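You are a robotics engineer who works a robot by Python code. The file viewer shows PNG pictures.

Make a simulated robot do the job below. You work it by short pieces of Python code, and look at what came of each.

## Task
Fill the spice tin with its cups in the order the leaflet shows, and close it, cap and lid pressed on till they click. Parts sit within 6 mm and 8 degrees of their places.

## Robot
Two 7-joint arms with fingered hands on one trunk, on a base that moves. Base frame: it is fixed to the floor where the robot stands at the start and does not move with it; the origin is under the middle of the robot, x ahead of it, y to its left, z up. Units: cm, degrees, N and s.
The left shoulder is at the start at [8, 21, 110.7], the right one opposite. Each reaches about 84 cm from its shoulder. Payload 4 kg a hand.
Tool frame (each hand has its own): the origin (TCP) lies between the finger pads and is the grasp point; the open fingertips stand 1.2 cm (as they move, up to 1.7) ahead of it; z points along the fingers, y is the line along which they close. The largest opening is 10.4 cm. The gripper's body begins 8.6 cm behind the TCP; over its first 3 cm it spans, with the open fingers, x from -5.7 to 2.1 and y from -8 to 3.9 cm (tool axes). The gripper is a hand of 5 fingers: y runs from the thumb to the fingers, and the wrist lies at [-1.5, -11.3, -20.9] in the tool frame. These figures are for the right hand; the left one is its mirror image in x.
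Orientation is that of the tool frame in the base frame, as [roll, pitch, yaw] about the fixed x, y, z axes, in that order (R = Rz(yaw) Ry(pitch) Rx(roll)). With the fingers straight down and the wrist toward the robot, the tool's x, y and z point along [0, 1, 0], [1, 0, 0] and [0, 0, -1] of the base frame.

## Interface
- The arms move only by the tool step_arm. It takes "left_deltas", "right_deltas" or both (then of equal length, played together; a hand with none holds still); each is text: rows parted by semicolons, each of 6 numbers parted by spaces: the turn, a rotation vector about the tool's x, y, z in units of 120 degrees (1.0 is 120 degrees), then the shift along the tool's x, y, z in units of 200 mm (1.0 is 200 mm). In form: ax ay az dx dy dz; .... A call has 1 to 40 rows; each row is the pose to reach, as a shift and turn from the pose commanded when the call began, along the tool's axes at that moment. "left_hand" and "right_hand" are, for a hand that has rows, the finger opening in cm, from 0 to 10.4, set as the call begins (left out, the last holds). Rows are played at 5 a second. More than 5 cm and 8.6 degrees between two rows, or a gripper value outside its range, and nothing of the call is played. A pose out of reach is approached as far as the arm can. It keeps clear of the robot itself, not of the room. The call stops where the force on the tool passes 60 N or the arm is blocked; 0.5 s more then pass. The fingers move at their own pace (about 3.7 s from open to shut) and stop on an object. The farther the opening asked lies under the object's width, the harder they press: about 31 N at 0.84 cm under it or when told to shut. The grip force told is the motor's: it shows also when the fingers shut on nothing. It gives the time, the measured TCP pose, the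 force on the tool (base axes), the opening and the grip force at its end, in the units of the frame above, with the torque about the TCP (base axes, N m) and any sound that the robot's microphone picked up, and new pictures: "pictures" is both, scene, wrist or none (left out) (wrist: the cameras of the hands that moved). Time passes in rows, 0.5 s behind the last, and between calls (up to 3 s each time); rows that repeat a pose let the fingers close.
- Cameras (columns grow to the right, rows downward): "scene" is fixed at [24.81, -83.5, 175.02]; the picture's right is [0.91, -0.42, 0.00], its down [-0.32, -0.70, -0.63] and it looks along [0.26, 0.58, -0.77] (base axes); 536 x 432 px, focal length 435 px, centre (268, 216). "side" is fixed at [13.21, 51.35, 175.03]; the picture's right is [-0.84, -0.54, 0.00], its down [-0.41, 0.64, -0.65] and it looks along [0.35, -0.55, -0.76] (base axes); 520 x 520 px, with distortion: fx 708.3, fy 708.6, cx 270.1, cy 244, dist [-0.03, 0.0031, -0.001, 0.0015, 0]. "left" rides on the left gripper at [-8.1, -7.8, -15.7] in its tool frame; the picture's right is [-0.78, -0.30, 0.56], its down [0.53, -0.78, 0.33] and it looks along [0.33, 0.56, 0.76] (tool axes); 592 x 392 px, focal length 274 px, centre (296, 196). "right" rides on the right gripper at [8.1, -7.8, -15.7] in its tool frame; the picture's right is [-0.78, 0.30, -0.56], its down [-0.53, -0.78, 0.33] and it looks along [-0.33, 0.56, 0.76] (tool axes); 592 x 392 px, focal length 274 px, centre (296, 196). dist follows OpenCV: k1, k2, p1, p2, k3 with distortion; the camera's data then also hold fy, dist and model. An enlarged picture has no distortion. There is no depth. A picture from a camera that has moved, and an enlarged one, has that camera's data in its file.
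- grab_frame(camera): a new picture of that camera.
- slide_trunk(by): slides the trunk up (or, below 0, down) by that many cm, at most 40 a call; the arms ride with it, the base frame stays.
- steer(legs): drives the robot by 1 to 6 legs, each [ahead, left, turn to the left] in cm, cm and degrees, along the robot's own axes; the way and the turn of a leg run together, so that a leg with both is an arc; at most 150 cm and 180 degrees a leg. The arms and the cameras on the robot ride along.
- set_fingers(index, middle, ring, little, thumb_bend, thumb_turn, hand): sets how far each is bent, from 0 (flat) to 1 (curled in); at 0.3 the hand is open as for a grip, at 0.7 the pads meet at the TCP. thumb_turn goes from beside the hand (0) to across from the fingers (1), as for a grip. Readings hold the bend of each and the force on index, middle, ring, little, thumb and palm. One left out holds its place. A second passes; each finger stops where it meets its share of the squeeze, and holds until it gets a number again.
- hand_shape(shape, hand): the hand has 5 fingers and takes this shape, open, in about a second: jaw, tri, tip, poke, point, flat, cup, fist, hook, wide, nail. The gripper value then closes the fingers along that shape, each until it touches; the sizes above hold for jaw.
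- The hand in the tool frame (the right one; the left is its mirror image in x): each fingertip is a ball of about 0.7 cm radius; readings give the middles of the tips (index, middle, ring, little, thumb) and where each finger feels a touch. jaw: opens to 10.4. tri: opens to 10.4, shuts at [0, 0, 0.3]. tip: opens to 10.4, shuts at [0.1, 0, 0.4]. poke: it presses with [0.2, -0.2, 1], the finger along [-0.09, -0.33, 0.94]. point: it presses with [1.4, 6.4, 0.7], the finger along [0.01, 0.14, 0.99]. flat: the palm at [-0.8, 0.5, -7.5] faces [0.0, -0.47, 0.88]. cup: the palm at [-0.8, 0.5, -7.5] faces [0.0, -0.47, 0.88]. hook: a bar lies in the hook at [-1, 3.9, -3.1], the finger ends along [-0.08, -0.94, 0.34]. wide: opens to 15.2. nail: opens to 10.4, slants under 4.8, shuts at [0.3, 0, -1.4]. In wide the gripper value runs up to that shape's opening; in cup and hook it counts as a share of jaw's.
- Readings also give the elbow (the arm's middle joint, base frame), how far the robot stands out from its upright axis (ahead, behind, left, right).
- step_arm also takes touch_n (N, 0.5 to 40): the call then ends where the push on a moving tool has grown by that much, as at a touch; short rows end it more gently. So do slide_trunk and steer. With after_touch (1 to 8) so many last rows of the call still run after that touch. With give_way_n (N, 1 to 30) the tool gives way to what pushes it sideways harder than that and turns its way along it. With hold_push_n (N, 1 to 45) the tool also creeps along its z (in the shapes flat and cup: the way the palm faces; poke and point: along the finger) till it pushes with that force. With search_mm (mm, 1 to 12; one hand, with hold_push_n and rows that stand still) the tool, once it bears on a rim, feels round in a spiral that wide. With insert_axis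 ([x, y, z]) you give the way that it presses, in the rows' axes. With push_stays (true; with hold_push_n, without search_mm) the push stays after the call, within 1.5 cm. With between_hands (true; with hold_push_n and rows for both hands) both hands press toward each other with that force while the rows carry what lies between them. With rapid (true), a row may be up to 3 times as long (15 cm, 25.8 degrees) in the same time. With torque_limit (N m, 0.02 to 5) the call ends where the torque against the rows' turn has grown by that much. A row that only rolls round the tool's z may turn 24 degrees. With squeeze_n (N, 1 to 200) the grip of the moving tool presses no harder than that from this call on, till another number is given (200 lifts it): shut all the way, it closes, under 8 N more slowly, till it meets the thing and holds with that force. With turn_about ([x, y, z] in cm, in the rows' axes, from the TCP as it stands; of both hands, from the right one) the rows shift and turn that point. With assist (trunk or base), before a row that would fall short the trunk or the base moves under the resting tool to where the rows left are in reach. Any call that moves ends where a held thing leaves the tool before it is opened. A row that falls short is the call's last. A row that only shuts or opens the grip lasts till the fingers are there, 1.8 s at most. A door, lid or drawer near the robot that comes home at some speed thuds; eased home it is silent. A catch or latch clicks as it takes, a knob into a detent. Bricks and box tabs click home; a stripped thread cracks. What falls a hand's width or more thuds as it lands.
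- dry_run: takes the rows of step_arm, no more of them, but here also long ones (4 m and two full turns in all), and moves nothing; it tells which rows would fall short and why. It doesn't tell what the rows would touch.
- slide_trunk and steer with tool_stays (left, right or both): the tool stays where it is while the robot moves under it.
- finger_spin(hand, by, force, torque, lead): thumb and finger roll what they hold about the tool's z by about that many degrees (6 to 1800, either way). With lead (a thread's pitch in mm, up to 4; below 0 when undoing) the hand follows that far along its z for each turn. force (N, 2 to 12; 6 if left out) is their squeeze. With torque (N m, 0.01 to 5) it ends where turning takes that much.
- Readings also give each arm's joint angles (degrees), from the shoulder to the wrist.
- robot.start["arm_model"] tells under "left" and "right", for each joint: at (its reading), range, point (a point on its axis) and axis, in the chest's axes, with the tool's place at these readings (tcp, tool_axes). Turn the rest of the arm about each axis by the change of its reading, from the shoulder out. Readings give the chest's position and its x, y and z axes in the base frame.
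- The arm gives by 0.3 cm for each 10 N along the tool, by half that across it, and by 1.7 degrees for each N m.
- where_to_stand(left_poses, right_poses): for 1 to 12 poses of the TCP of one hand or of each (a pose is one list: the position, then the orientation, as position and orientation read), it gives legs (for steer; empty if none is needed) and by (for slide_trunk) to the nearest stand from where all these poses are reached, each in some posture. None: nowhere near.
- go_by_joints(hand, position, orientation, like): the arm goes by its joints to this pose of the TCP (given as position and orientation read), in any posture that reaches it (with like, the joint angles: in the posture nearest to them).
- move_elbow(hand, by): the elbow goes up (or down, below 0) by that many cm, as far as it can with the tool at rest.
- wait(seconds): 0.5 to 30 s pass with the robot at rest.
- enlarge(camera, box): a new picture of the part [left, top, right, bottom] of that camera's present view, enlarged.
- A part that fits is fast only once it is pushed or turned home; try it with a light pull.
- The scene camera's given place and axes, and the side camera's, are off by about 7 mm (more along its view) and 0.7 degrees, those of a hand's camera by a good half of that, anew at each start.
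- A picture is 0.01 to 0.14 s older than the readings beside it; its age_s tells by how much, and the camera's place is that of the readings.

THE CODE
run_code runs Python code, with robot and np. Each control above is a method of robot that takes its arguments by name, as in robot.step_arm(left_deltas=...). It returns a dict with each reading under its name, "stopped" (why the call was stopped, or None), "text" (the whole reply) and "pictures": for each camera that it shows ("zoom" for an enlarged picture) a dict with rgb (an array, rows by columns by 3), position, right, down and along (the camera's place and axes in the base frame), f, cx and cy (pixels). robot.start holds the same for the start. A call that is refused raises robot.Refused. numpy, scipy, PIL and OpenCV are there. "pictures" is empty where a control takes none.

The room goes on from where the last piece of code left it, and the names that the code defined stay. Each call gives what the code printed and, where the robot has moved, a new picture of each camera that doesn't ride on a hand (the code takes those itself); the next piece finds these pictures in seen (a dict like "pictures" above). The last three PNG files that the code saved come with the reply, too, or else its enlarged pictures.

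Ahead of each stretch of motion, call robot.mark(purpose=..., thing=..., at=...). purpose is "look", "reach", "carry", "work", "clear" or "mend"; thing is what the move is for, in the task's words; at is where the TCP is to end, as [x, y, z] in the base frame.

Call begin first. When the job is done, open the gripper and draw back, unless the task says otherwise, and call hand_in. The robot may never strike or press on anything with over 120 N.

Request:
begin()

```text
The code runs in /workdir/runs/start0.
clock: 0.0
left_position: [48.92, 45.52, 102.75]
left_orientation: [-179.9, 0.1, 90.0]
left_ft_force: [0.1, 0.6, 0.9]
left_wrist_torque: [-0.02, 0.01, -0.01]
left_grip_width: 10.37
left_grip_force: 0.0
left_shape: jaw
left_bend: [0.3, 0.3, 0.3, 0.3, 0.3, 0.97]
left_finger forces: [0.1, 0.0, 0.1, 0.1, 0.0, 0.0]
left_fingertips: [[-0.62, 5.8, 0.28], [1.12, 5.9, 0.42], [2.72, 6.02, -0.01], [4.24, 5.77, -1.92], [-0.01, -5.94, 0.23]]
left_joint angles: [63.0, 71.2, -30.8, 85.6, 56.2, -105.0, -4.6]
left_elbow: [19.55, 46.02, 99.24]
right_position: [39.67, -26.08, 101.37]
right_orientation: [180.0, -0.1, 89.9]
right_ft_force: [0.7, -0.3, -0.7]
right_wrist_torque: [0.01, 0.01, -0.02]
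right_grip_width: 10.39
right_grip_force: 0.1
right_shape: jaw
right_bend: [0.3, 0.3, 0.3, 0.3, 0.3, 0.97]
right_finger forces: [0.1, 0.0, 0.0, 0.0, 0.0, 0.1]
right_fingertips: [[0.6, 5.79, 0.35], [-1.16, 5.89, 0.38], [-2.78, 5.86, -0.04], [-4.23, 5.64, -1.94], [0.01, -5.83, 0.2]]
right_joint angles: [60.5, 71.3, -41.7, 125.2, 66.8, -115.3, 39.3]
right_elbow: [20.81, -46.12, 99.86]
trunk travel left (down, up): [-48.2, 35.8]
robot x, y, heading: [-0.22, -0.17, 0.1]
stands out: [56.6, 27.0, 52.8, 53.7]
chest position: [0.16, 0.08, 110.69]
chest axes: [[1.0, 0.0, -0.0022], [0.0, 1.0, -0.0004], [0.0022, 0.0004, 1.0]]
at 0 s; pictures: scene, side
```

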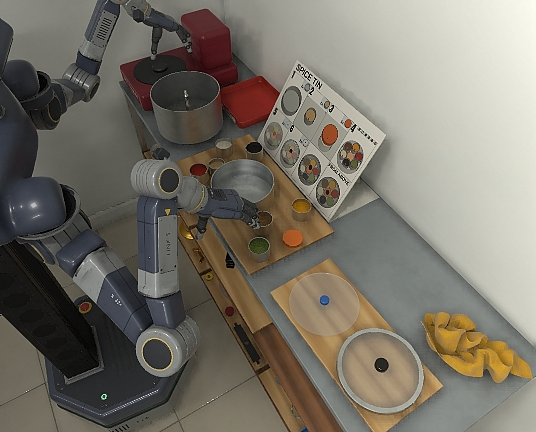

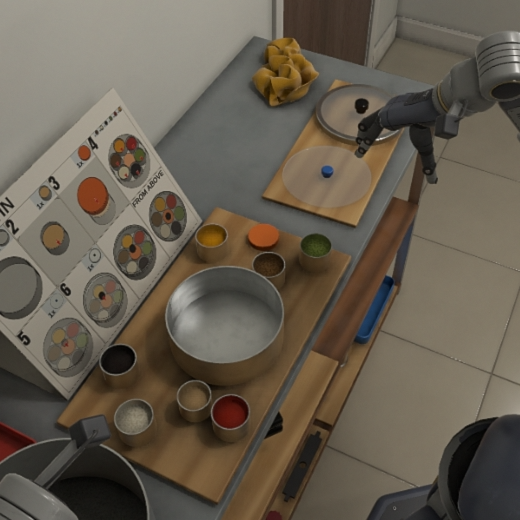

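```python
from PIL import Image
import os
print(robot.start.keys())
print({k:(v if k!='rgb' else v.shape) for k,v in robot.start['pictures']['scene'].items()})
print({k:(v if k!='rgb' else v.shape) for k,v in robot.start['pictures']['side'].items()})
r=robot.enlarge(camera='scene',box=[250,50,400,230])
print(r['text'])
z=r['pictures']['zoom']; print({k:(v if k!='rgb' else v.shape) for k,v in z.items()})
Image.fromarray(z['rgb']).save('a.png')
r=robot.enlarge(camera='side',box=[0,80,215,400])
z=r['pictures']['zoom']; print({k:(v if k!='rgb' else v.shape) for k,v in z.items()})
Image.fromarray(z['rgb']).save('b.png')
```

```text
dict_keys(['stopped', 'text', 'clock', 'left_position', 'left_orientation', 'left_ft_force', 'left_wrist_torque', 'left_grip_width', 'left_grip_force', 'left_shape', 'left_bend', 'left_finger forces', 'left_fingertips', 'left_joint angles', 'left_elbow', 'right_position', 'right_orientation', 'right_ft_force', 'right_wrist_torque', 'right_grip_width', 'right_grip_force', 'right_shape', 'right_bend', 'right_finger forces', 'right_fingertips', 'right_joint angles', 'right_elbow', 'trunk travel left (down, up)', 'robot x, y, heading', 'stands out', 'chest position', 'chest axes', 'pictures', 'arm_model'])
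{'position': array([ 24.81, -83.5 , 175.02]), 'right': array([ 0.9092, -0.4164,  0.    ]), 'down': array([-0.3222, -0.7036, -0.6333]), 'along': array([ 0.2637,  0.5758, -0.7739]), 'f': 435.4, 'cx': 268.0, 'cy': 216.0, 'age_s': 0.022, 'rgb': (432, 536, 3)}
{'position': array([ 13.21,  51.35, 175.03]), 'right': array([-0.8426, -0.5386,  0.    ]), 'down': array([-0.4093,  0.6402, -0.6501]), 'along': array([ 0.3502, -0.5478, -0.7598]), 'f': 708.3, 'cx': 270.1, 'cy': 244.0, 'fy': 708.6, 'dist': array([-0.03  ,  0.0031, -0.001 ,  0.0015,  0.    ]), 'model': 'radial', 'age_s': 0.022, 'rgb': (520, 520, 3)}
2.40 times; it has an f, cx and cy of its own
{'position': array([ 24.81, -83.5 , 175.02]), 'right': array([ 0.9092, -0.4164,  0.    ]), 'down': array([-0.3222, -0.7036, -0.6333]), 'along': array([ 0.2637,  0.5758, -0.7739]), 'f': 1044.9, 'cx': 131.2, 'cy': 398.4, 'age_s': 0.022, 'rgb': (432, 536, 3)}
{'position': array([ 13.21,  51.35, 175.03]), 'right': array([-0.8426, -0.5386,  0.    ]), 'down': array([-0.4093,  0.6402, -0.6501]), 'along': array([ 0.3502, -0.5478, -0.7598]), 'f': 1143.3, 'cx': 455.0, 'cy': 266.1, 'age_s': 0.022, 'rgb': (520, 520, 3)}
at 0 s; pictures: a.png, b.png
```

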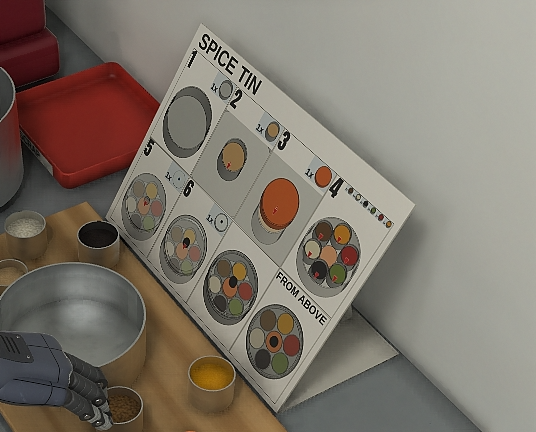

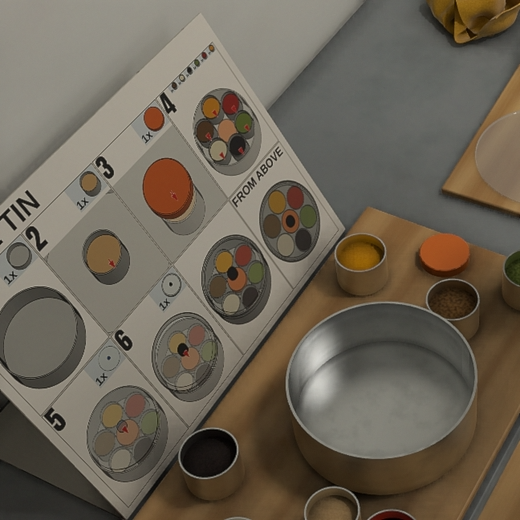

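```python
import cv2
def ray(c,u,v):
    x=(u-c['cx'])/c['f']; y=(v-c['cy'])/c.get('fy',c['f'])
    if c.get('dist') is not None:
        K=np.array([[c['f'],0,c['cx']],[0,c.get('fy',c['f']),c['cy']],[0,0,1.]])
        x,y=cv2.undistortPoints(np.array([[[u,v]]],float),K,np.array(c['dist']))[0,0]
    d=np.array(c['along'])+x*np.array(c['right'])+y*np.array(c['down'])
    return np.array(c['position'],float),d/np.linalg.norm(d)
def proj(c,P):
    P=np.asarray(P,float); q=P-np.array(c['position'])
    z=q@np.array(c['along']); x=q@np.array(c['right'])/z; y=q@np.array(c['down'])/z
    if c.get('dist') is not None:
        k1,k2,p1,p2,k3=c['dist']; r2=x*x+y*y; k=1+k1*r2+k2*r2**2+k3*r2**3
        x,y=x*k+2*p1*x*y+p2*(r2+2*x*x), y*k+p1*(r2+2*y*y)+2*p2*x*y
    return np.stack([c['cx']+c['f']*x,c['cy']+c.get('fy',c['f'])*y],-1)
def onz(c,u,v,z):
    o,d=ray(c,u,v); return o+d*(z-o[2])/d[2]
def tri(*obs):
    A=np.zeros((3,3));b=np.zeros(3);rs=[]
    for c,u,v in obs:
        o,d=ray(c,u,v); M=np.eye(3)-np.outer(d,d); A+=M;b+=M@o;rs.append((o,M))
    P=np.linalg.solve(A,b); return P,[float(np.linalg.norm(M@(P-o))) for o,M in rs]
def zoom(cam,box):
    return robot.enlarge(camera=cam,box=[float(b) for b in box])['pictures']['zoom']
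def save(im,n): Image.fromarray(im if isinstance(im,np.ndarray) else im['rgb']).save(n)
np.set_printoptions(precision=2,suppress=True)
SC=robot.start['pictures']['scene']; SD=robot.start['pictures']['side']
za=zoom('scene',[250,50,400,230]); zb=zoom('side',[0,80,215,400])
TR=tri((za,415,205),(zb,201,14)); BR=tri((za,278,411),(zb,345,229)); BL=tri((za,106,216),(zb,127,518))
print(TR,BR,BL)
TR,BR,BL=TR[0],BR[0],BL[0]; TL=TR+BL-BR
print(TL,proj(za,TL))
def mosaic(cam,C,P,nx,ny):
    H,W=P.shape[:2]; out=np.zeros((H,W,3),np.uint8)
    for i in range(ny):
        for j in range(nx):
            sl=(slice(i*H//ny,(i+1)*H//ny),slice(j*W//nx,(j+1)*W//nx))
            uv=proj(C,P[sl]); h,w=C['rgb'].shape[:2]
            box=[max(0,uv[...,0].min()-2),max(0,uv[...,1].min()-2),min(w,uv[...,0].max()+2),min(h,uv[...,1].max()+2)]
            if box[2]-box[0]<8 or box[3]-box[1]<8: continue
            z=zoom(cam,box); uv=proj(z,P[sl]).astype(np.float32)
            out[sl]=cv2.remap(z['rgb'],uv[...,0],uv[...,1],cv2.INTER_CUBIC)
    return out
W=1600;H=int(W*np.linalg.norm(TR-BR)/np.linalg.norm(BR-BL))
a,b=np.meshgrid(np.linspace(-.02,1.02,W),np.linspace(-.02,1.02,H))
P=TL+a[...,None]*(TR-TL)+b[...,None]*(BL-TL)
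save(mosaic('scene',SC,P,4,2),'a.png'); save(mosaic('side',SD,P,4,2),'b.png')
```

```text
(array([ 88.68, -16.96, 101.18]), [0.19440183029456862, 0.19440183029457517]) (array([ 73.84, -18.64,  75.14]), [0.4460897375423898, 0.44608973754240455]) (array([69.38, 23.33, 74.8 ]), [0.41842146056408897, 0.4184214605640543])
[ 84.21  25.01 100.84] [199.23  24.47]
at 0 s; pictures: a.png, b.png
```

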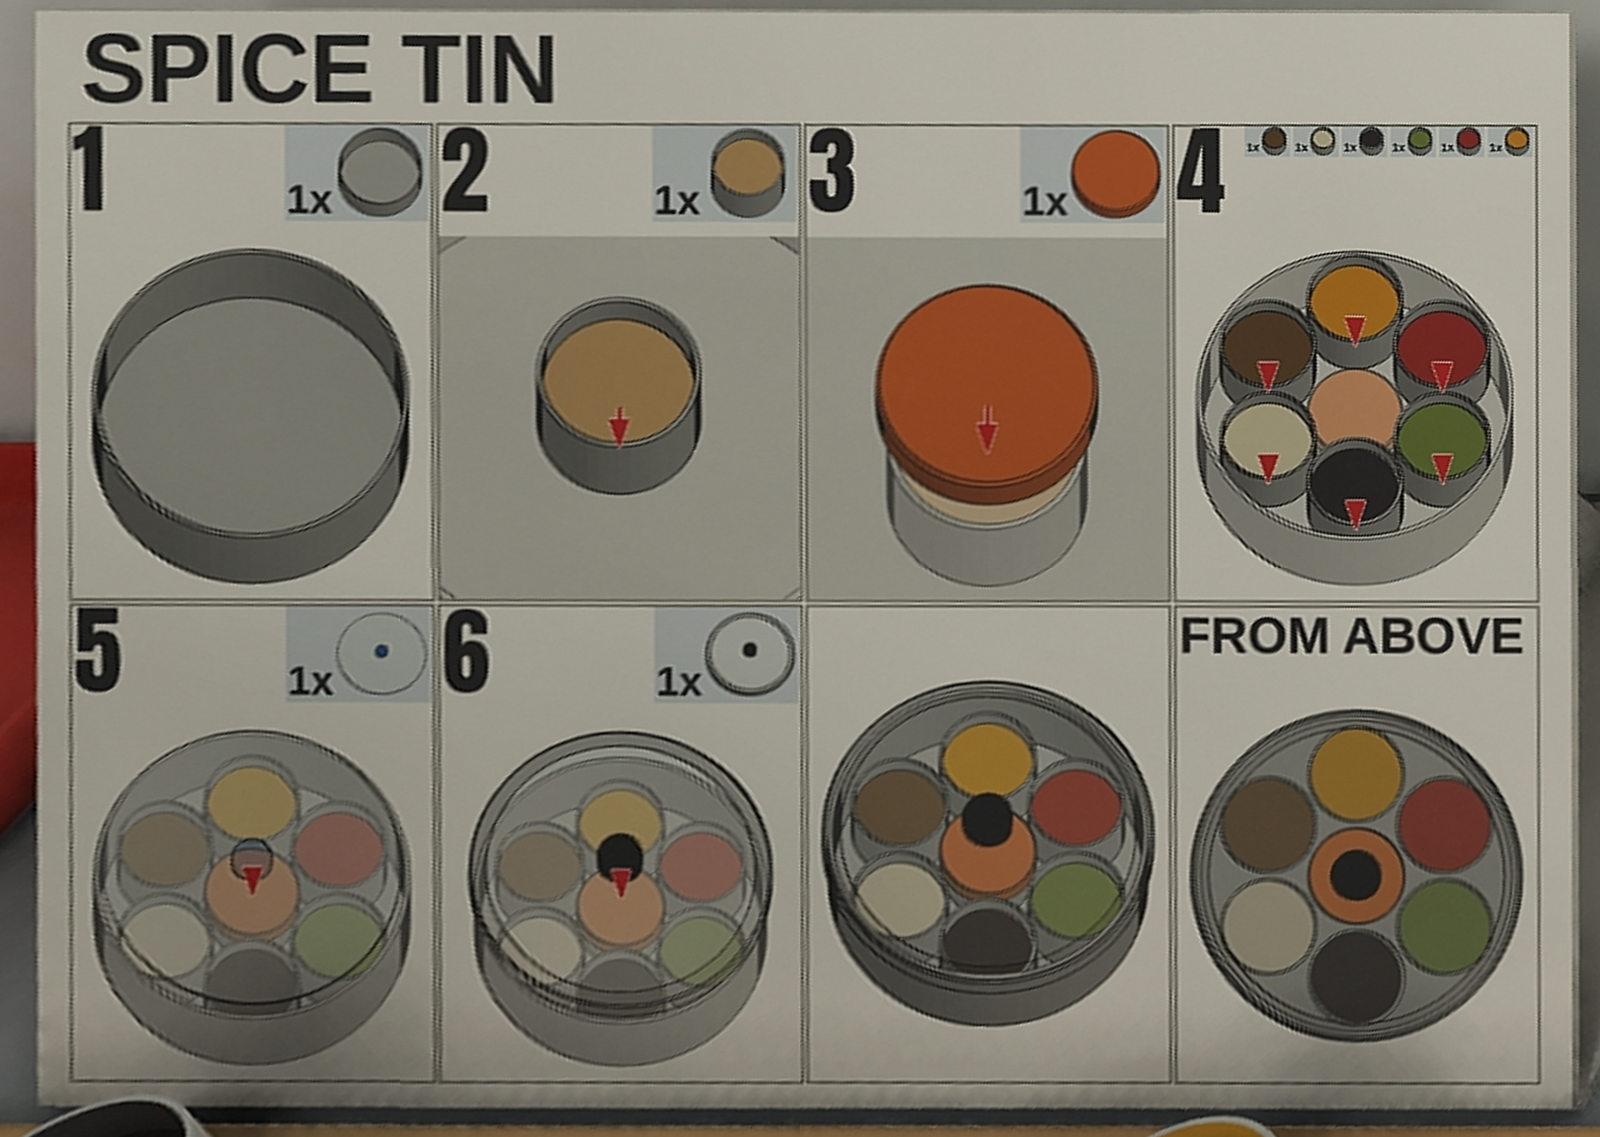

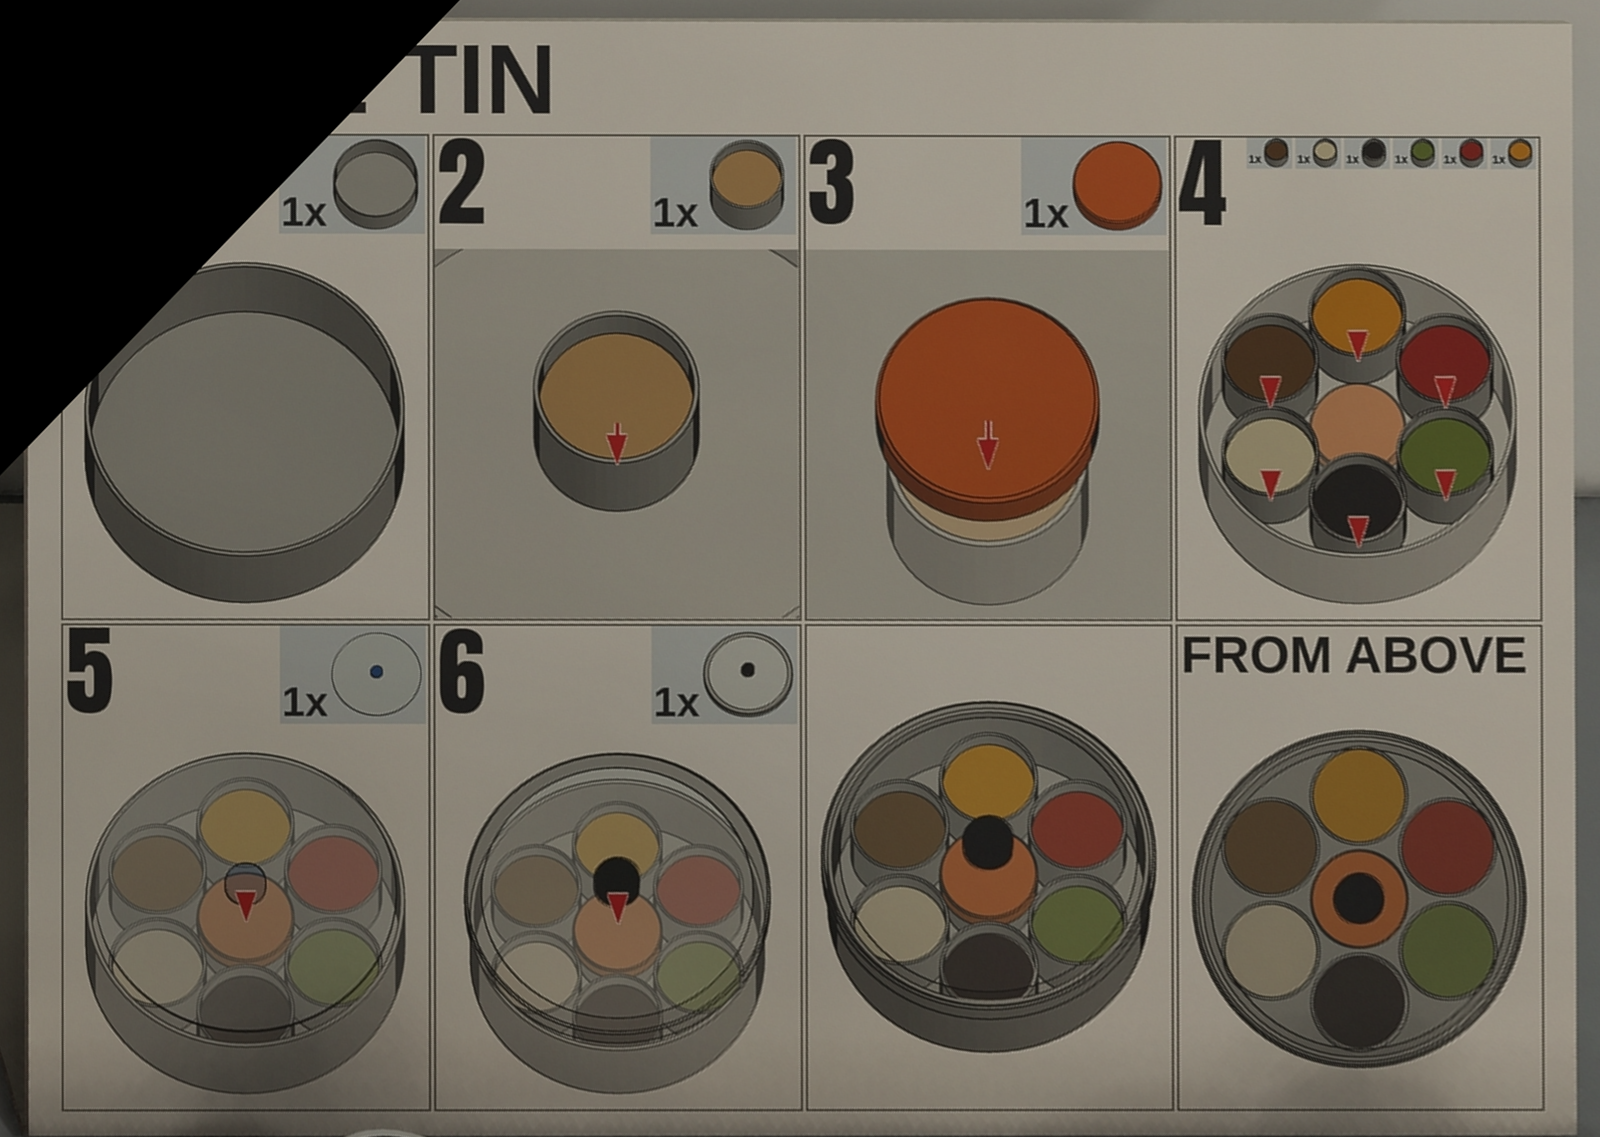

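```python
def up(z,k=2): return cv2.resize(z['rgb'],None,fx=k,fy=k,interpolation=cv2.INTER_CUBIC)
z1=zoom('side',[85,200,355,470]); z2=zoom('scene',[175,125,335,275]); z3=zoom('side',[255,65,425,235])
save(up(z1),'a.png');save(up(z2),'b.png');save(up(z3),'c.png')
```

```text
at 0 s; pictures: a.png, b.png, c.png
```

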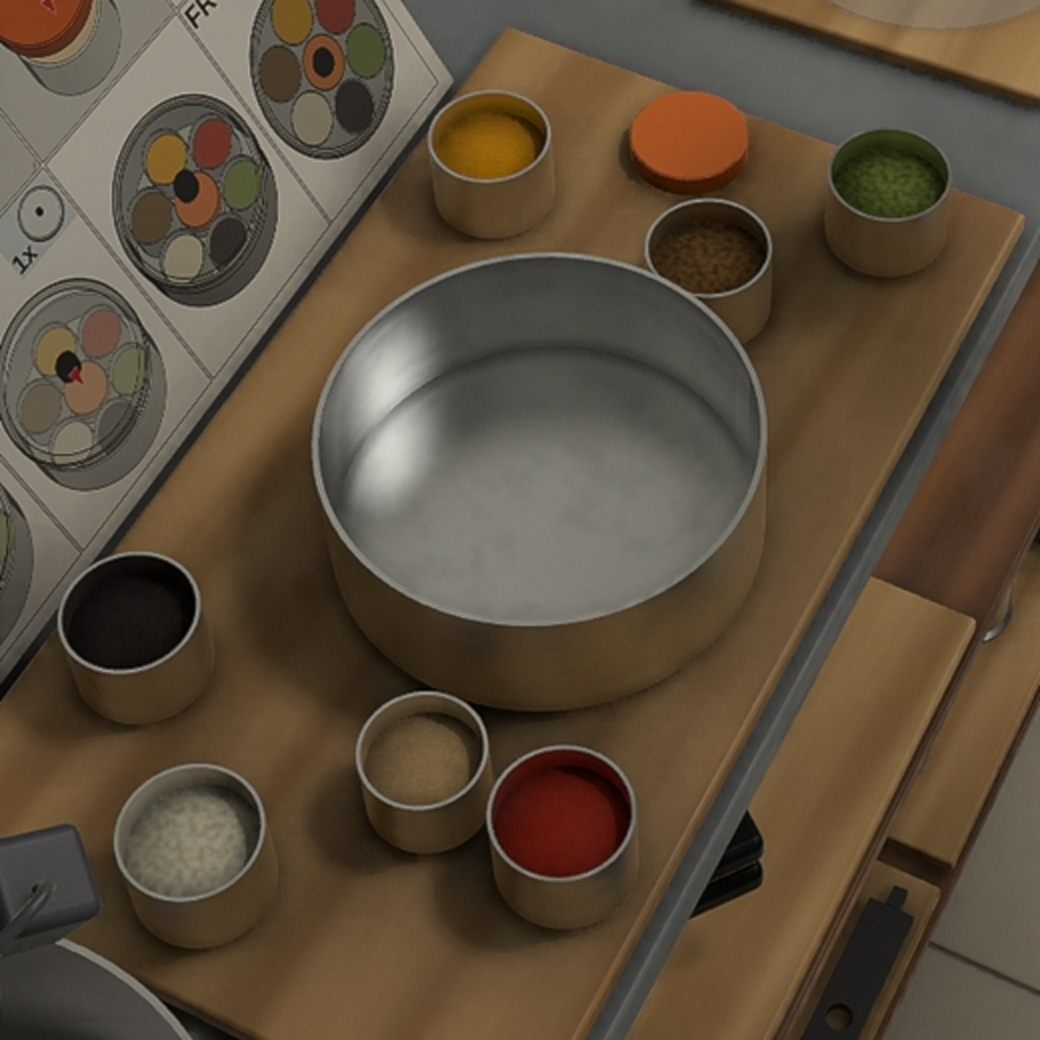

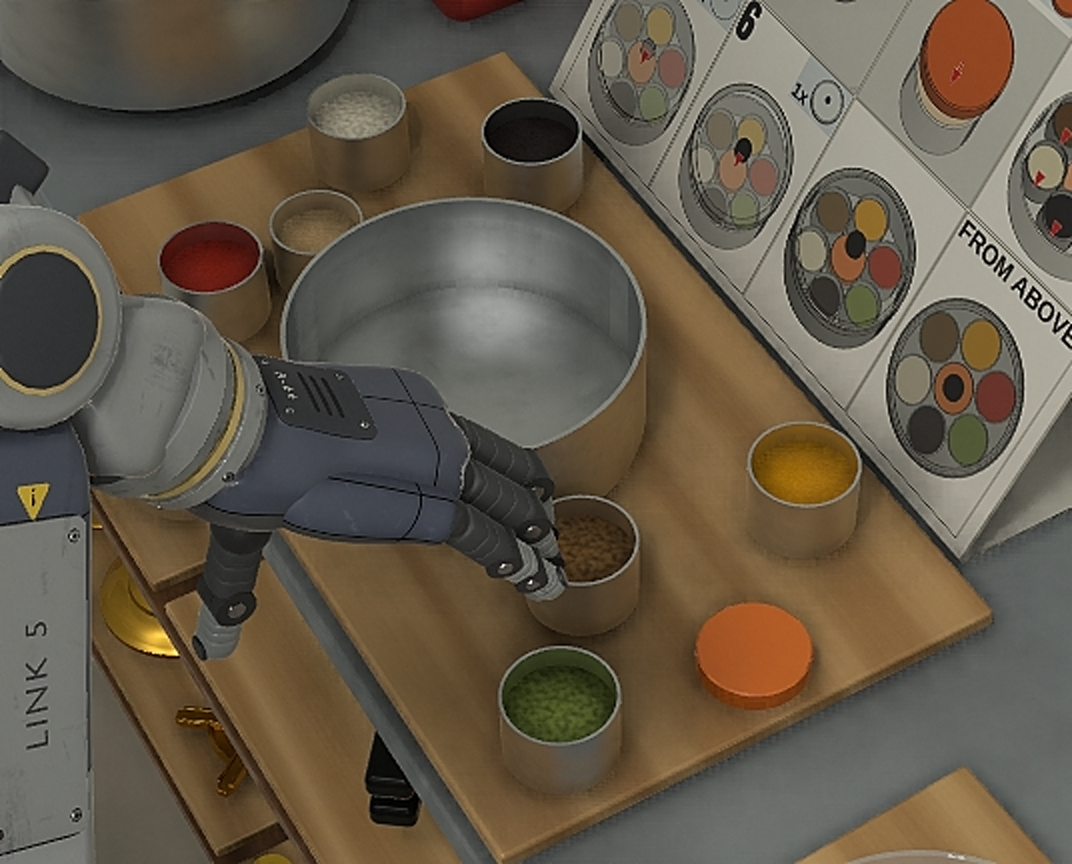

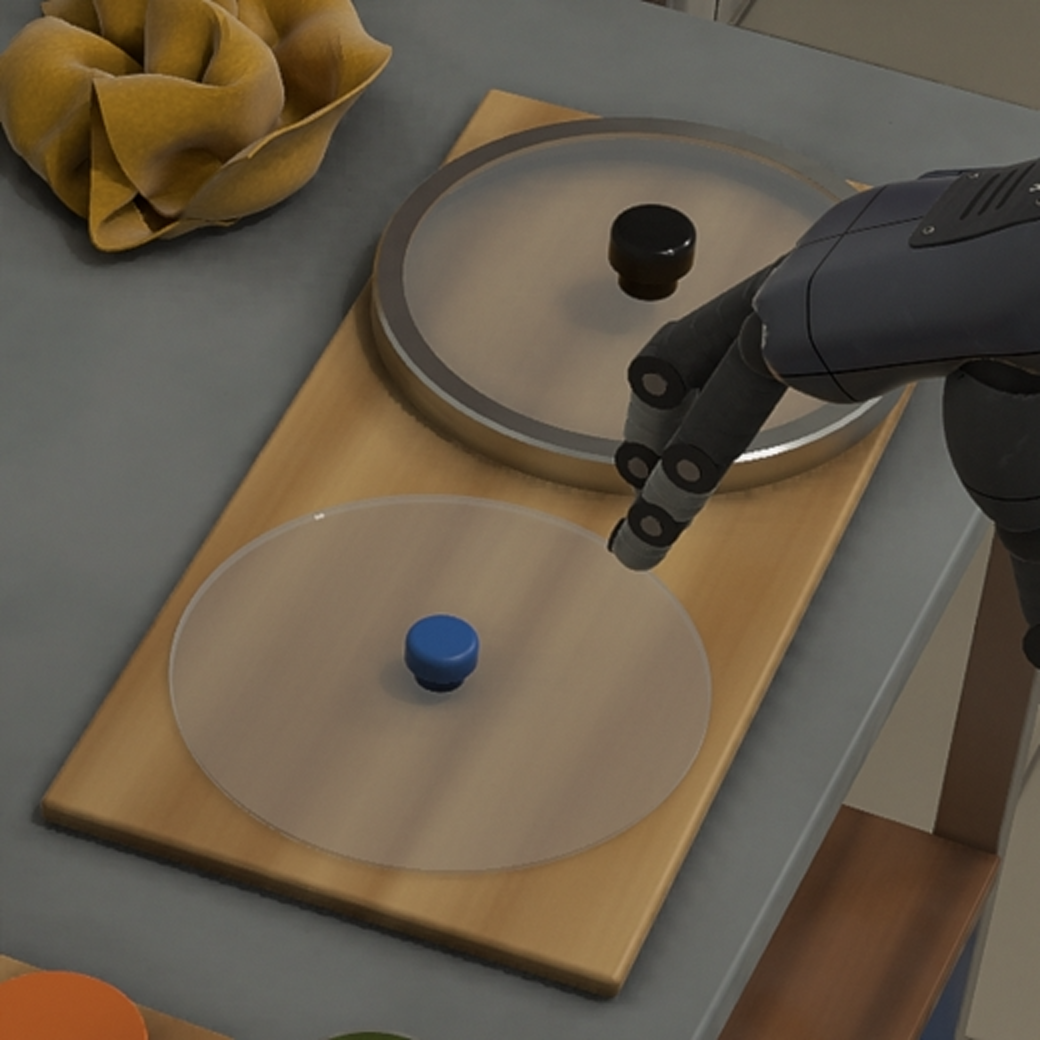

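```python
HL0=robot.grab_frame(camera='left')['pictures']['left']; HR0=robot.grab_frame(camera='right')['pictures']['right']
z4=zoom('scene',[265,250,450,432])
save(up(HL0),'a.png');save(up(HR0),'b.png');save(up(z4),'c.png')
print(robot.start['arm_model'])
for c in (HL0,HR0): print({k:(v if k!='rgb' else v.shape) for k,v in c.items()})
```

```text
{'left': {'at': [62.98, 71.22, -30.82, 85.56, 56.22, -104.96, -4.6], 'range': [[-107.0, 107.0], [-66.0, 124.0], [-147.0, 147.0], [2.0, 147.0], [-164.0, 164.0], [-115.0, 115.0], [-172.0, 172.0]], 'point': [[7.74, 20.96, 7.03], [7.76, 20.96, 0.03], [11.63, 28.55, -2.85], [19.52, 46.24, -11.22], [24.62, 45.31, -2.89], [37.1, 46.92, 13.16], [41.33, 46.92, 7.58]], 'axis': [[-0.0022, -0.0004, 1.0], [0.8909, -0.4542, 0.0018], [-0.4307, -0.8436, 0.3207], [0.6912, -0.5369, -0.4837], [-0.6118, -0.0786, -0.7871], [0.0647, -0.9967, 0.0492], [-0.6038, 0.0001, 0.7972]], 'slides': [False, False, False, False, False, False, False], 'tcp': [48.5, 45.41, -7.73], 'tool_axes': [[-0.0007, 1.0, -0.0007], [1.0, 0.0007, 0.0025], [0.0025, -0.0007, -1.0]]}, 'right': {'at': [60.48, 71.27, -41.69, 125.24, 66.81, -115.3, 39.33], 'range': [[-107.0, 107.0], [-66.0, 124.0], [-147.0, 147.0], [2.0, 147.0], [-164.0, 164.0], [-115.0, 115.0], [-172.0, 172.0]], 'point': [[7.74, -21.04, 7.02], [7.76, -21.04, 0.02], [11.96, -28.46, -2.86], [20.39, -46.0, -11.01], [21.68, -39.29, -3.97], [27.77, -27.61, 11.61], [32.0, -27.61, 6.03]], 'axis': [[0.0022, 0.0004, -1.0], [-0.8702, -0.4927, -0.0021], [0.4674, -0.824, -0.3204], [-0.5459, -0.5541, 0.6285], [0.2983, 0.5724, 0.7638], [0.5046, -0.7738, 0.3829], [0.6049, 0.0005, -0.7963]], 'slides': [False, False, False, False, False, False, False], 'tcp': [39.2, -26.1, -9.27], 'tool_axes': [[0.0, 1.0, 0.0007], [1.0, 0.0, 0.0039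], [0.0039, 0.0007, -1.0]]}}
{'position': array([ 41.08,  37.42, 118.56]), 'right': array([-0.3 , -0.78, -0.55]), 'down': array([-0.78,  0.53, -0.33]), 'along': array([ 0.55,  0.33, -0.76]), 'f': 274.5, 'cx': 296.0, 'cy': 196.0, 'age_s': 0.029, 'rgb': (392, 592, 3)}
{'position': array([ 31.88, -17.98, 116.86]), 'right': array([ 0.29, -0.78,  0.56]), 'down': array([-0.78, -0.53, -0.33]), 'along': array([ 0.56, -0.34, -0.76]), 'f': 274.5, 'cx': 296.0, 'cy': 196.0, 'age_s': 0.014, 'rgb': (392, 592, 3)}
at 0 s; pictures: a.png, b.png, c.png
```

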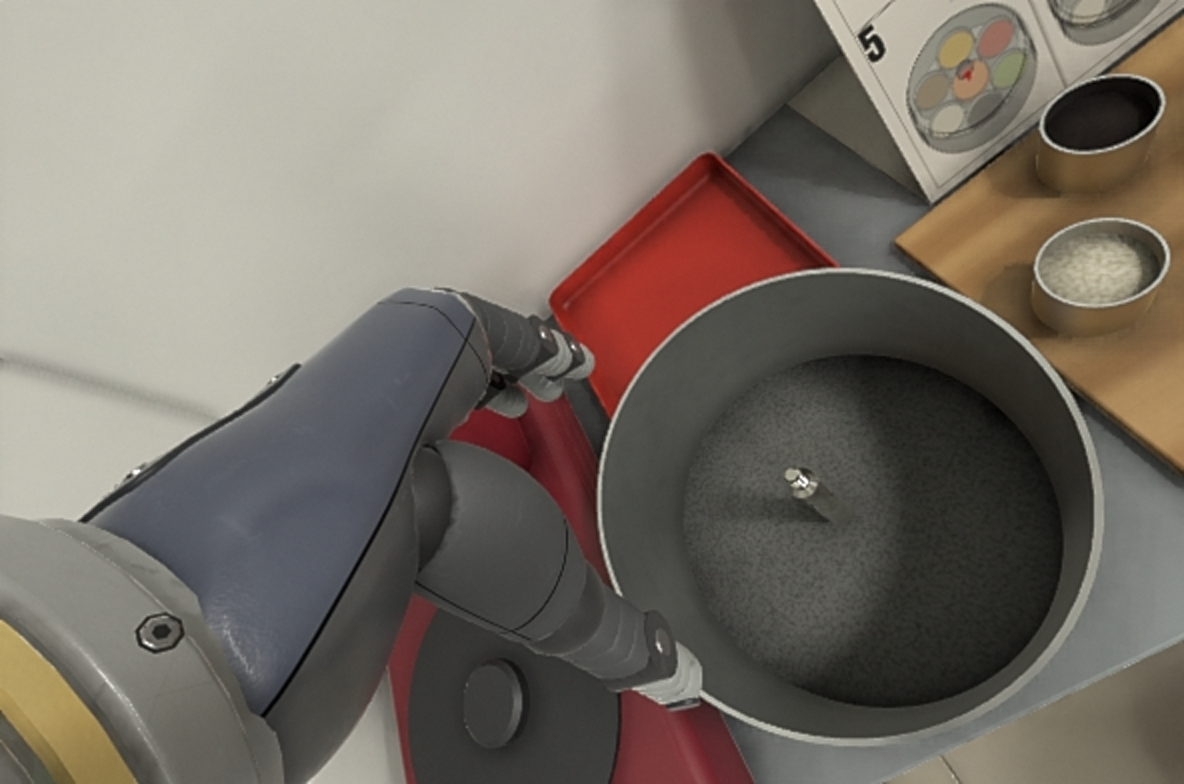

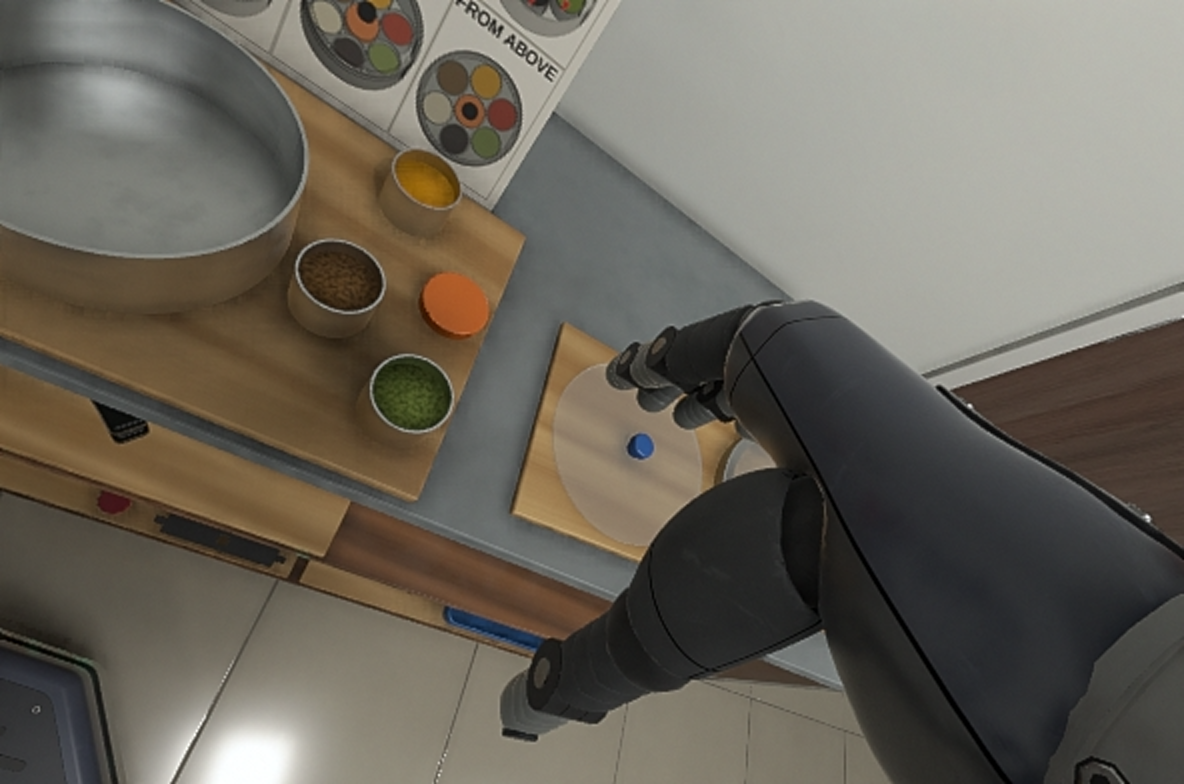

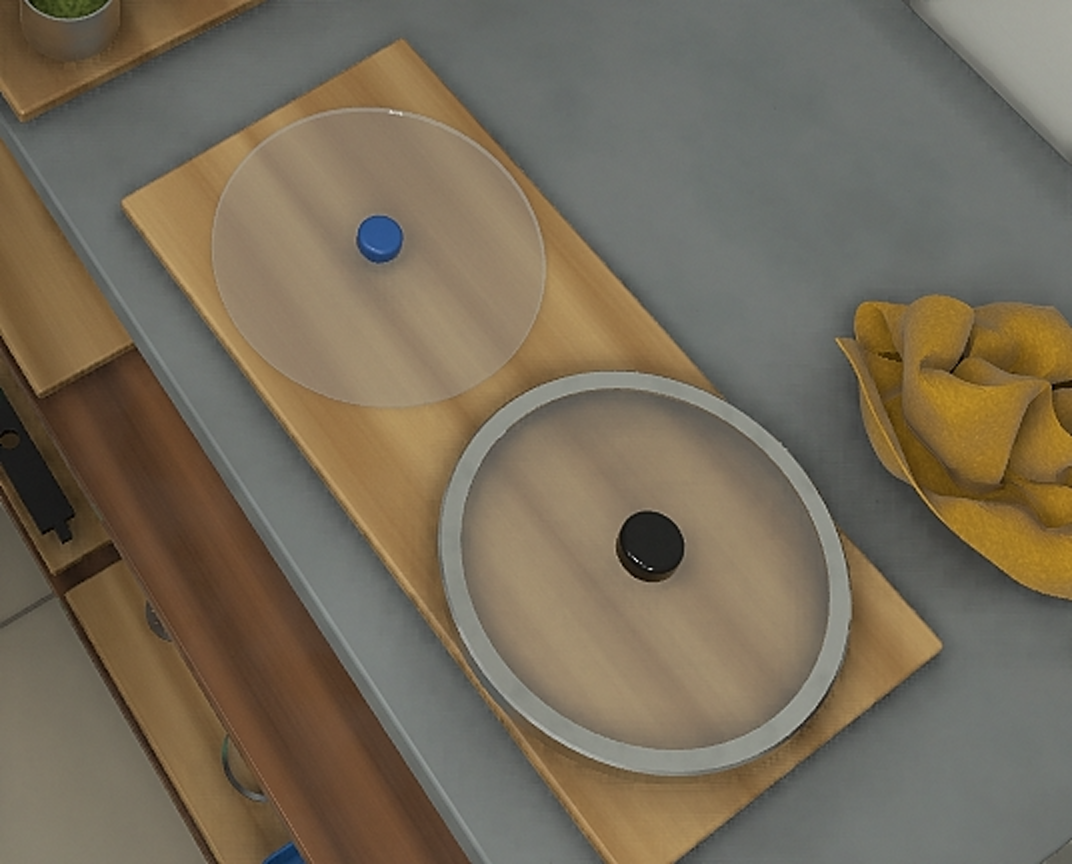

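```python
def h(u,v): return ((u+.5)/2-.5,(v+.5)/2-.5)
rough={'yellow':((489,136),(805,464)),'cap':((689,136),(755,649)),'green':((888,174),(560,695)),'brown':((708,248),(583,540)),
'black':((130,612),(532,131)),'white':((190,833),(356,107)),'beige':((422,750),(316,224)),'red':((561,812),(211,257)),'tin':((540,440),(463,325))}
O={}
for k,(p,q) in rough.items():
    P,e=tri((z1,*h(*p)),(z2,*h(*q))); O[k]=P; print(k,P,e)
for k,p,q in [('blue',(442,636),(380,234)),('knob',(653,228),(653,542)),('b1',(42,803),(402,39)),('b2',(616,981),(122,203)),('b3',(492,89),(942,645))]:
    P,e=tri((z3,*h(*p)),(z4,*h(*q))); O[k]=P; print(k,P,e)
for k,p,q in [('a1',(510,28),(993,613)),('a2',(1024,214),(501,859))]:
    P,e=tri((z1,*h(*p)),(z2,*h(*q))); O[k]=P; print(k,P,e)
for k,w in dict(yellow=122,cap=118,green=122,brown=126,black=143,white=152,beige=133,red=149,tin=455).items():
    print(k,w/2/z1['f']*((O[k]-z1['position'])@z1['along']))
```

```text
yellow [ 67.33 -13.34  79.93] [0.29371966571596847, 0.2937196657159703]
cap [ 60.98 -20.6   76.88] [0.34397645916368064, 0.34397645916369207]
green [ 50.43 -21.22  80.06] [0.3189193270092069, 0.31891932700921916]
brown [ 55.16 -13.18  79.93] [0.371572088995643, 0.371572088995615]
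black [64.83 15.26 79.61] [0.3459431014621823, 0.3459431014621825]
white [56.57 21.48 79.43] [0.3711239853327001, 0.3711239853326799]
beige [51.26 13.73 79.18] [0.35269224511944364, 0.35269224511944347]
red [45.03 13.19 79.68] [0.41751058120725837, 0.4175105812072481]
tin [54.63  0.66 82.08] [0.4216401694201883, 0.42164016942018173]
blue [ 59.32 -41.49  77.81] [0.24948782759203872, 0.24948782759205979]
knob [ 62.37 -61.63  79.74] [0.2052552578546084, 0.2052552578545787]
b1 [ 67.45 -30.03  75.47] [0.2726437390065134, 0.2726437390065197]
b2 [ 48.25 -33.04  75.57] [0.3109514088468044, 0.31095140884680317]
b3 [ 73.47 -70.49  75.78] [0.2453444766962805, 0.24534447669627094]
a1 [ 73.18 -22.76  75.63] [0.3623279368897748, 0.3623279368898086]
a2 [ 45.37 -25.76  75.84] [0.321775772111922, 0.3217757721119057]
yellow 5.696719901901701
cap 5.687165356048475
green 5.620233179589285
brown 5.681506281078322
black 5.818189028449106
white 5.838639698255891
beige 5.235037959085929
red 5.740839384946295
tin 18.940028088526358
at 0 s; pictures: none, as the robot has not moved
```

```python
from scipy.optimize import least_squares
from scipy.spatial.transform import Rotation as Rot
from scipy.ndimage import map_coordinates, gaussian_filter, gaussian_filter1d
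def circ(P,r,n=120,a0=0,a1=360):
    t=np.radians(np.linspace(a0,a1,n,endpoint=False)); return np.asarray(P,float)+r*np.stack([np.cos(t),np.sin(t),0*t],-1)
def rays(c,uv):
    uv=np.asarray(uv,float); x=(uv[:,0]-c['cx'])/c['f']; y=(uv[:,1]-c['cy'])/c.get('fy',c['f'])
    if c.get('dist') is not None:
        K=np.array([[c['f'],0,c['cx']],[0,c.get('fy',c['f']),c['cy']],[0,0,1.]])
        x,y=cv2.undistortPoints(uv[:,None].copy(),K,np.array(c['dist']))[:,0].T
    return np.array(c['along'])+x[:,None]*np.array(c['right'])+y[:,None]*np.array(c['down'])
def back(c,uv,z):
    d=rays(c,uv); o=np.array(c['position']); return o+d*((z-o[2])/d[:,2])[:,None]
def topview(c,P,half,n=400):
    # picture: up=+x, right=-y
    s=np.linspace(half,-half,n); Y,X=np.meshgrid(s,s)
    uv=proj(c,np.stack([P[0]+X,P[1]+Y,P[2]+0*X],-1)).astype(np.float32)
    return cv2.remap(c['rgb'],uv[...,0],uv[...,1],cv2.INTER_CUBIC)
def zoom_at(cam,C,P,r):
    uv=proj(C,circ(P,r)); hh,w=C['rgb'].shape[:2]
    box=[max(0,uv[:,0].min()),max(0,uv[:,1].min()),min(w,uv[:,0].max()),min(hh,uv[:,1].max())]
    return zoom(cam,box)
def ridge(c,P,r,search=1.0,wid=0.12,mode='ridge',chan=None,n=120,keep=None,rs=0.25):
    g=c['rgb'].astype(float); g=g.min(-1) if chan is None else chan(g)
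    g=gaussian_filter(g,0.7)
    def samp(Q):
        uv=proj(c,Q); return map_coordinates(g,[uv[...,1],uv[...,0]],order=1,cval=np.nan)
    t=np.linspace(0,2*np.pi,n,endpoint=False); U=np.stack([np.cos(t),np.sin(t),0*t],-1)
    if keep is not None: m=keep(np.degrees(t)); U=U[m]; t=t[m]
    def score(Q,U):
        a,b=samp(Q-wid*U),samp(Q+wid*U)
        if mode=='ridge': return samp(Q)-np.maximum(a,b)
        if mode=='fall': return a-b
        if mode=='rise': return b-a
        return abs(a-b)
    best=(-1e9,)
    s=np.arange(-search,search+1e-6,0.06); X,Y=np.meshgrid(s,s); D=np.stack([X.ravel(),Y.ravel(),0*X.ravel()],-1)
    for rr in r+np.arange(-rs,rs+1e-6,0.05):
        sc=np.nan_to_num(np.clip(score(P+D[:,None]+rr*U[None,::2],U[None,::2]),0,30)).sum(1)
        i=sc.argmax()
        if sc[i]>best[0]: best=(sc[i],P+D[i],rr)
    _,Pc,rr=best
    for it in range(2):
        d=np.linspace(-.15,.15,61); Q=Pc+(rr+d)[None,:,None]*U[:,None]
        sc=np.nan_to_num(score(Q,U[:,None]),nan=-99)
        if mode=='ridge':
            s2=np.nan_to_num(2*samp(Q)-samp(Q-wid*U[:,None])-samp(Q+wid*U[:,None]),nan=-99); s2=gaussian_filter1d(s2,3,axis=1); s2[sc<0]=-99
        else:
            a,b=samp(Q-.03*U[:,None]),samp(Q+.03*U[:,None]); s2=np.nan_to_num(a-b if mode=='fall' else b-a if mode=='rise' else abs(a-b),nan=-99)
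        i=s2.argmax(1); k=np.arange(len(U)); ok=(sc[k,i]>6)&(i>0)&(i<60); pts=Q[k,i][ok]
        f=least_squares(lambda x:np.hypot(pts[:,0]-x[0],pts[:,1]-x[1])-x[2],[Pc[0],Pc[1],rr],loss='cauchy',f_scale=0.02)
        Pc=np.array([f.x[0],f.x[1],P[2]]); rr=f.x[2]
    inl=abs(f.fun)<0.05
    return Pc,rr,proj(c,pts[inl]),f.fun[inl].std()
def draw(c,uv,col=(0,255,0),im=None):
    im=c['rgb'].copy() if im is None else im
    for u,v in uv:
        if 0<=u<im.shape[1]-1 and 0<=v<im.shape[0]-1: im[int(round(v)),int(round(u))]=col
    return im
def tile(ims,nx,s=300):
    ims=[cv2.resize(i,(s,s),interpolation=cv2.INTER_AREA) for i in ims]
    while len(ims)%nx: ims.append(np.zeros((s,s,3),np.uint8))
    return np.vstack([np.hstack(ims[i:i+nx]) for i in range(0,len(ims),nx)])
RAD=dict(yellow=2.8,green=2.8,brown=2.8,black=2.8,white=2.8,red=2.8,beige=2.55,tin=9.35,cap=2.8)
OBS=[]; ims=[]
orange=lambda g:(g[...,0]-g[...,1])*2
for cam,C,names in [('scene',SC,list(RAD)),('side',SD,list(RAD)),('left',HL0,['black','white']),('right',HR0,['yellow','green','brown','tin'])]:
    for k in names:
        if k=='cap': continue
        z=zoom_at(cam,C,O[k],RAD[k]+2)
        Pc,rr,uv,sd=ridge(z,O[k],RAD[k],wid=0.16 if k!='tin' else 0.22)
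        print(cam,k,Pc,round(rr,3),len(uv),round(sd,3)); ims.append(draw(z,uv))
        OBS.append((cam,{a:b for a,b in z.items()},k,uv))
save(tile(ims,6,300),'a.png')
```

```text
scene yellow [ 67.64 -13.21  79.93] 2.761 120 0.009
scene green [ 50.73 -21.15  80.06] 2.752 120 0.008
scene brown [ 55.48 -13.03  79.93] 2.758 77 0.01
scene black [65.19 15.44 79.61] 2.759 120 0.01
scene white [56.98 21.76 79.43] 2.77 52 0.01
scene red [45.42 13.35 79.68] 2.754 118 0.011
scene beige [51.68 13.98 79.18] 2.483 92 0.008
scene tin [55.2   0.93 82.08] 9.208 76 0.016
side yellow [ 66.97 -13.27  79.93] 2.775 120 0.007
side green [ 50.02 -21.22  80.06] 2.77 71 0.009
side brown [ 54.75 -13.15  79.93] 2.774 111 0.011
side black [64.45 15.31 79.61] 2.776 120 0.014
side white [56.19 21.47 79.43] 2.802 120 0.014
side red [44.56 13.21 79.68] 2.779 120 0.014
side beige [50.86 13.76 79.18] 2.514 120 0.015
side tin [54.48  0.28 82.08] 9.336 103 0.013
left black [64.79 14.34 79.61] 2.87 120 0.018
left white [56.28 20.72 79.43] 2.891 119 0.016
right yellow [ 67.49 -13.21  79.93] 2.884 77 0.008
right green [ 49.77 -21.24  80.06] 2.872 120 0.009
right brown [ 54.79 -12.86  79.93] 2.879 120 0.01
right tin [54.81  1.66 82.08] 9.781 65 0.011
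at 0 s; pictures: a.png
```

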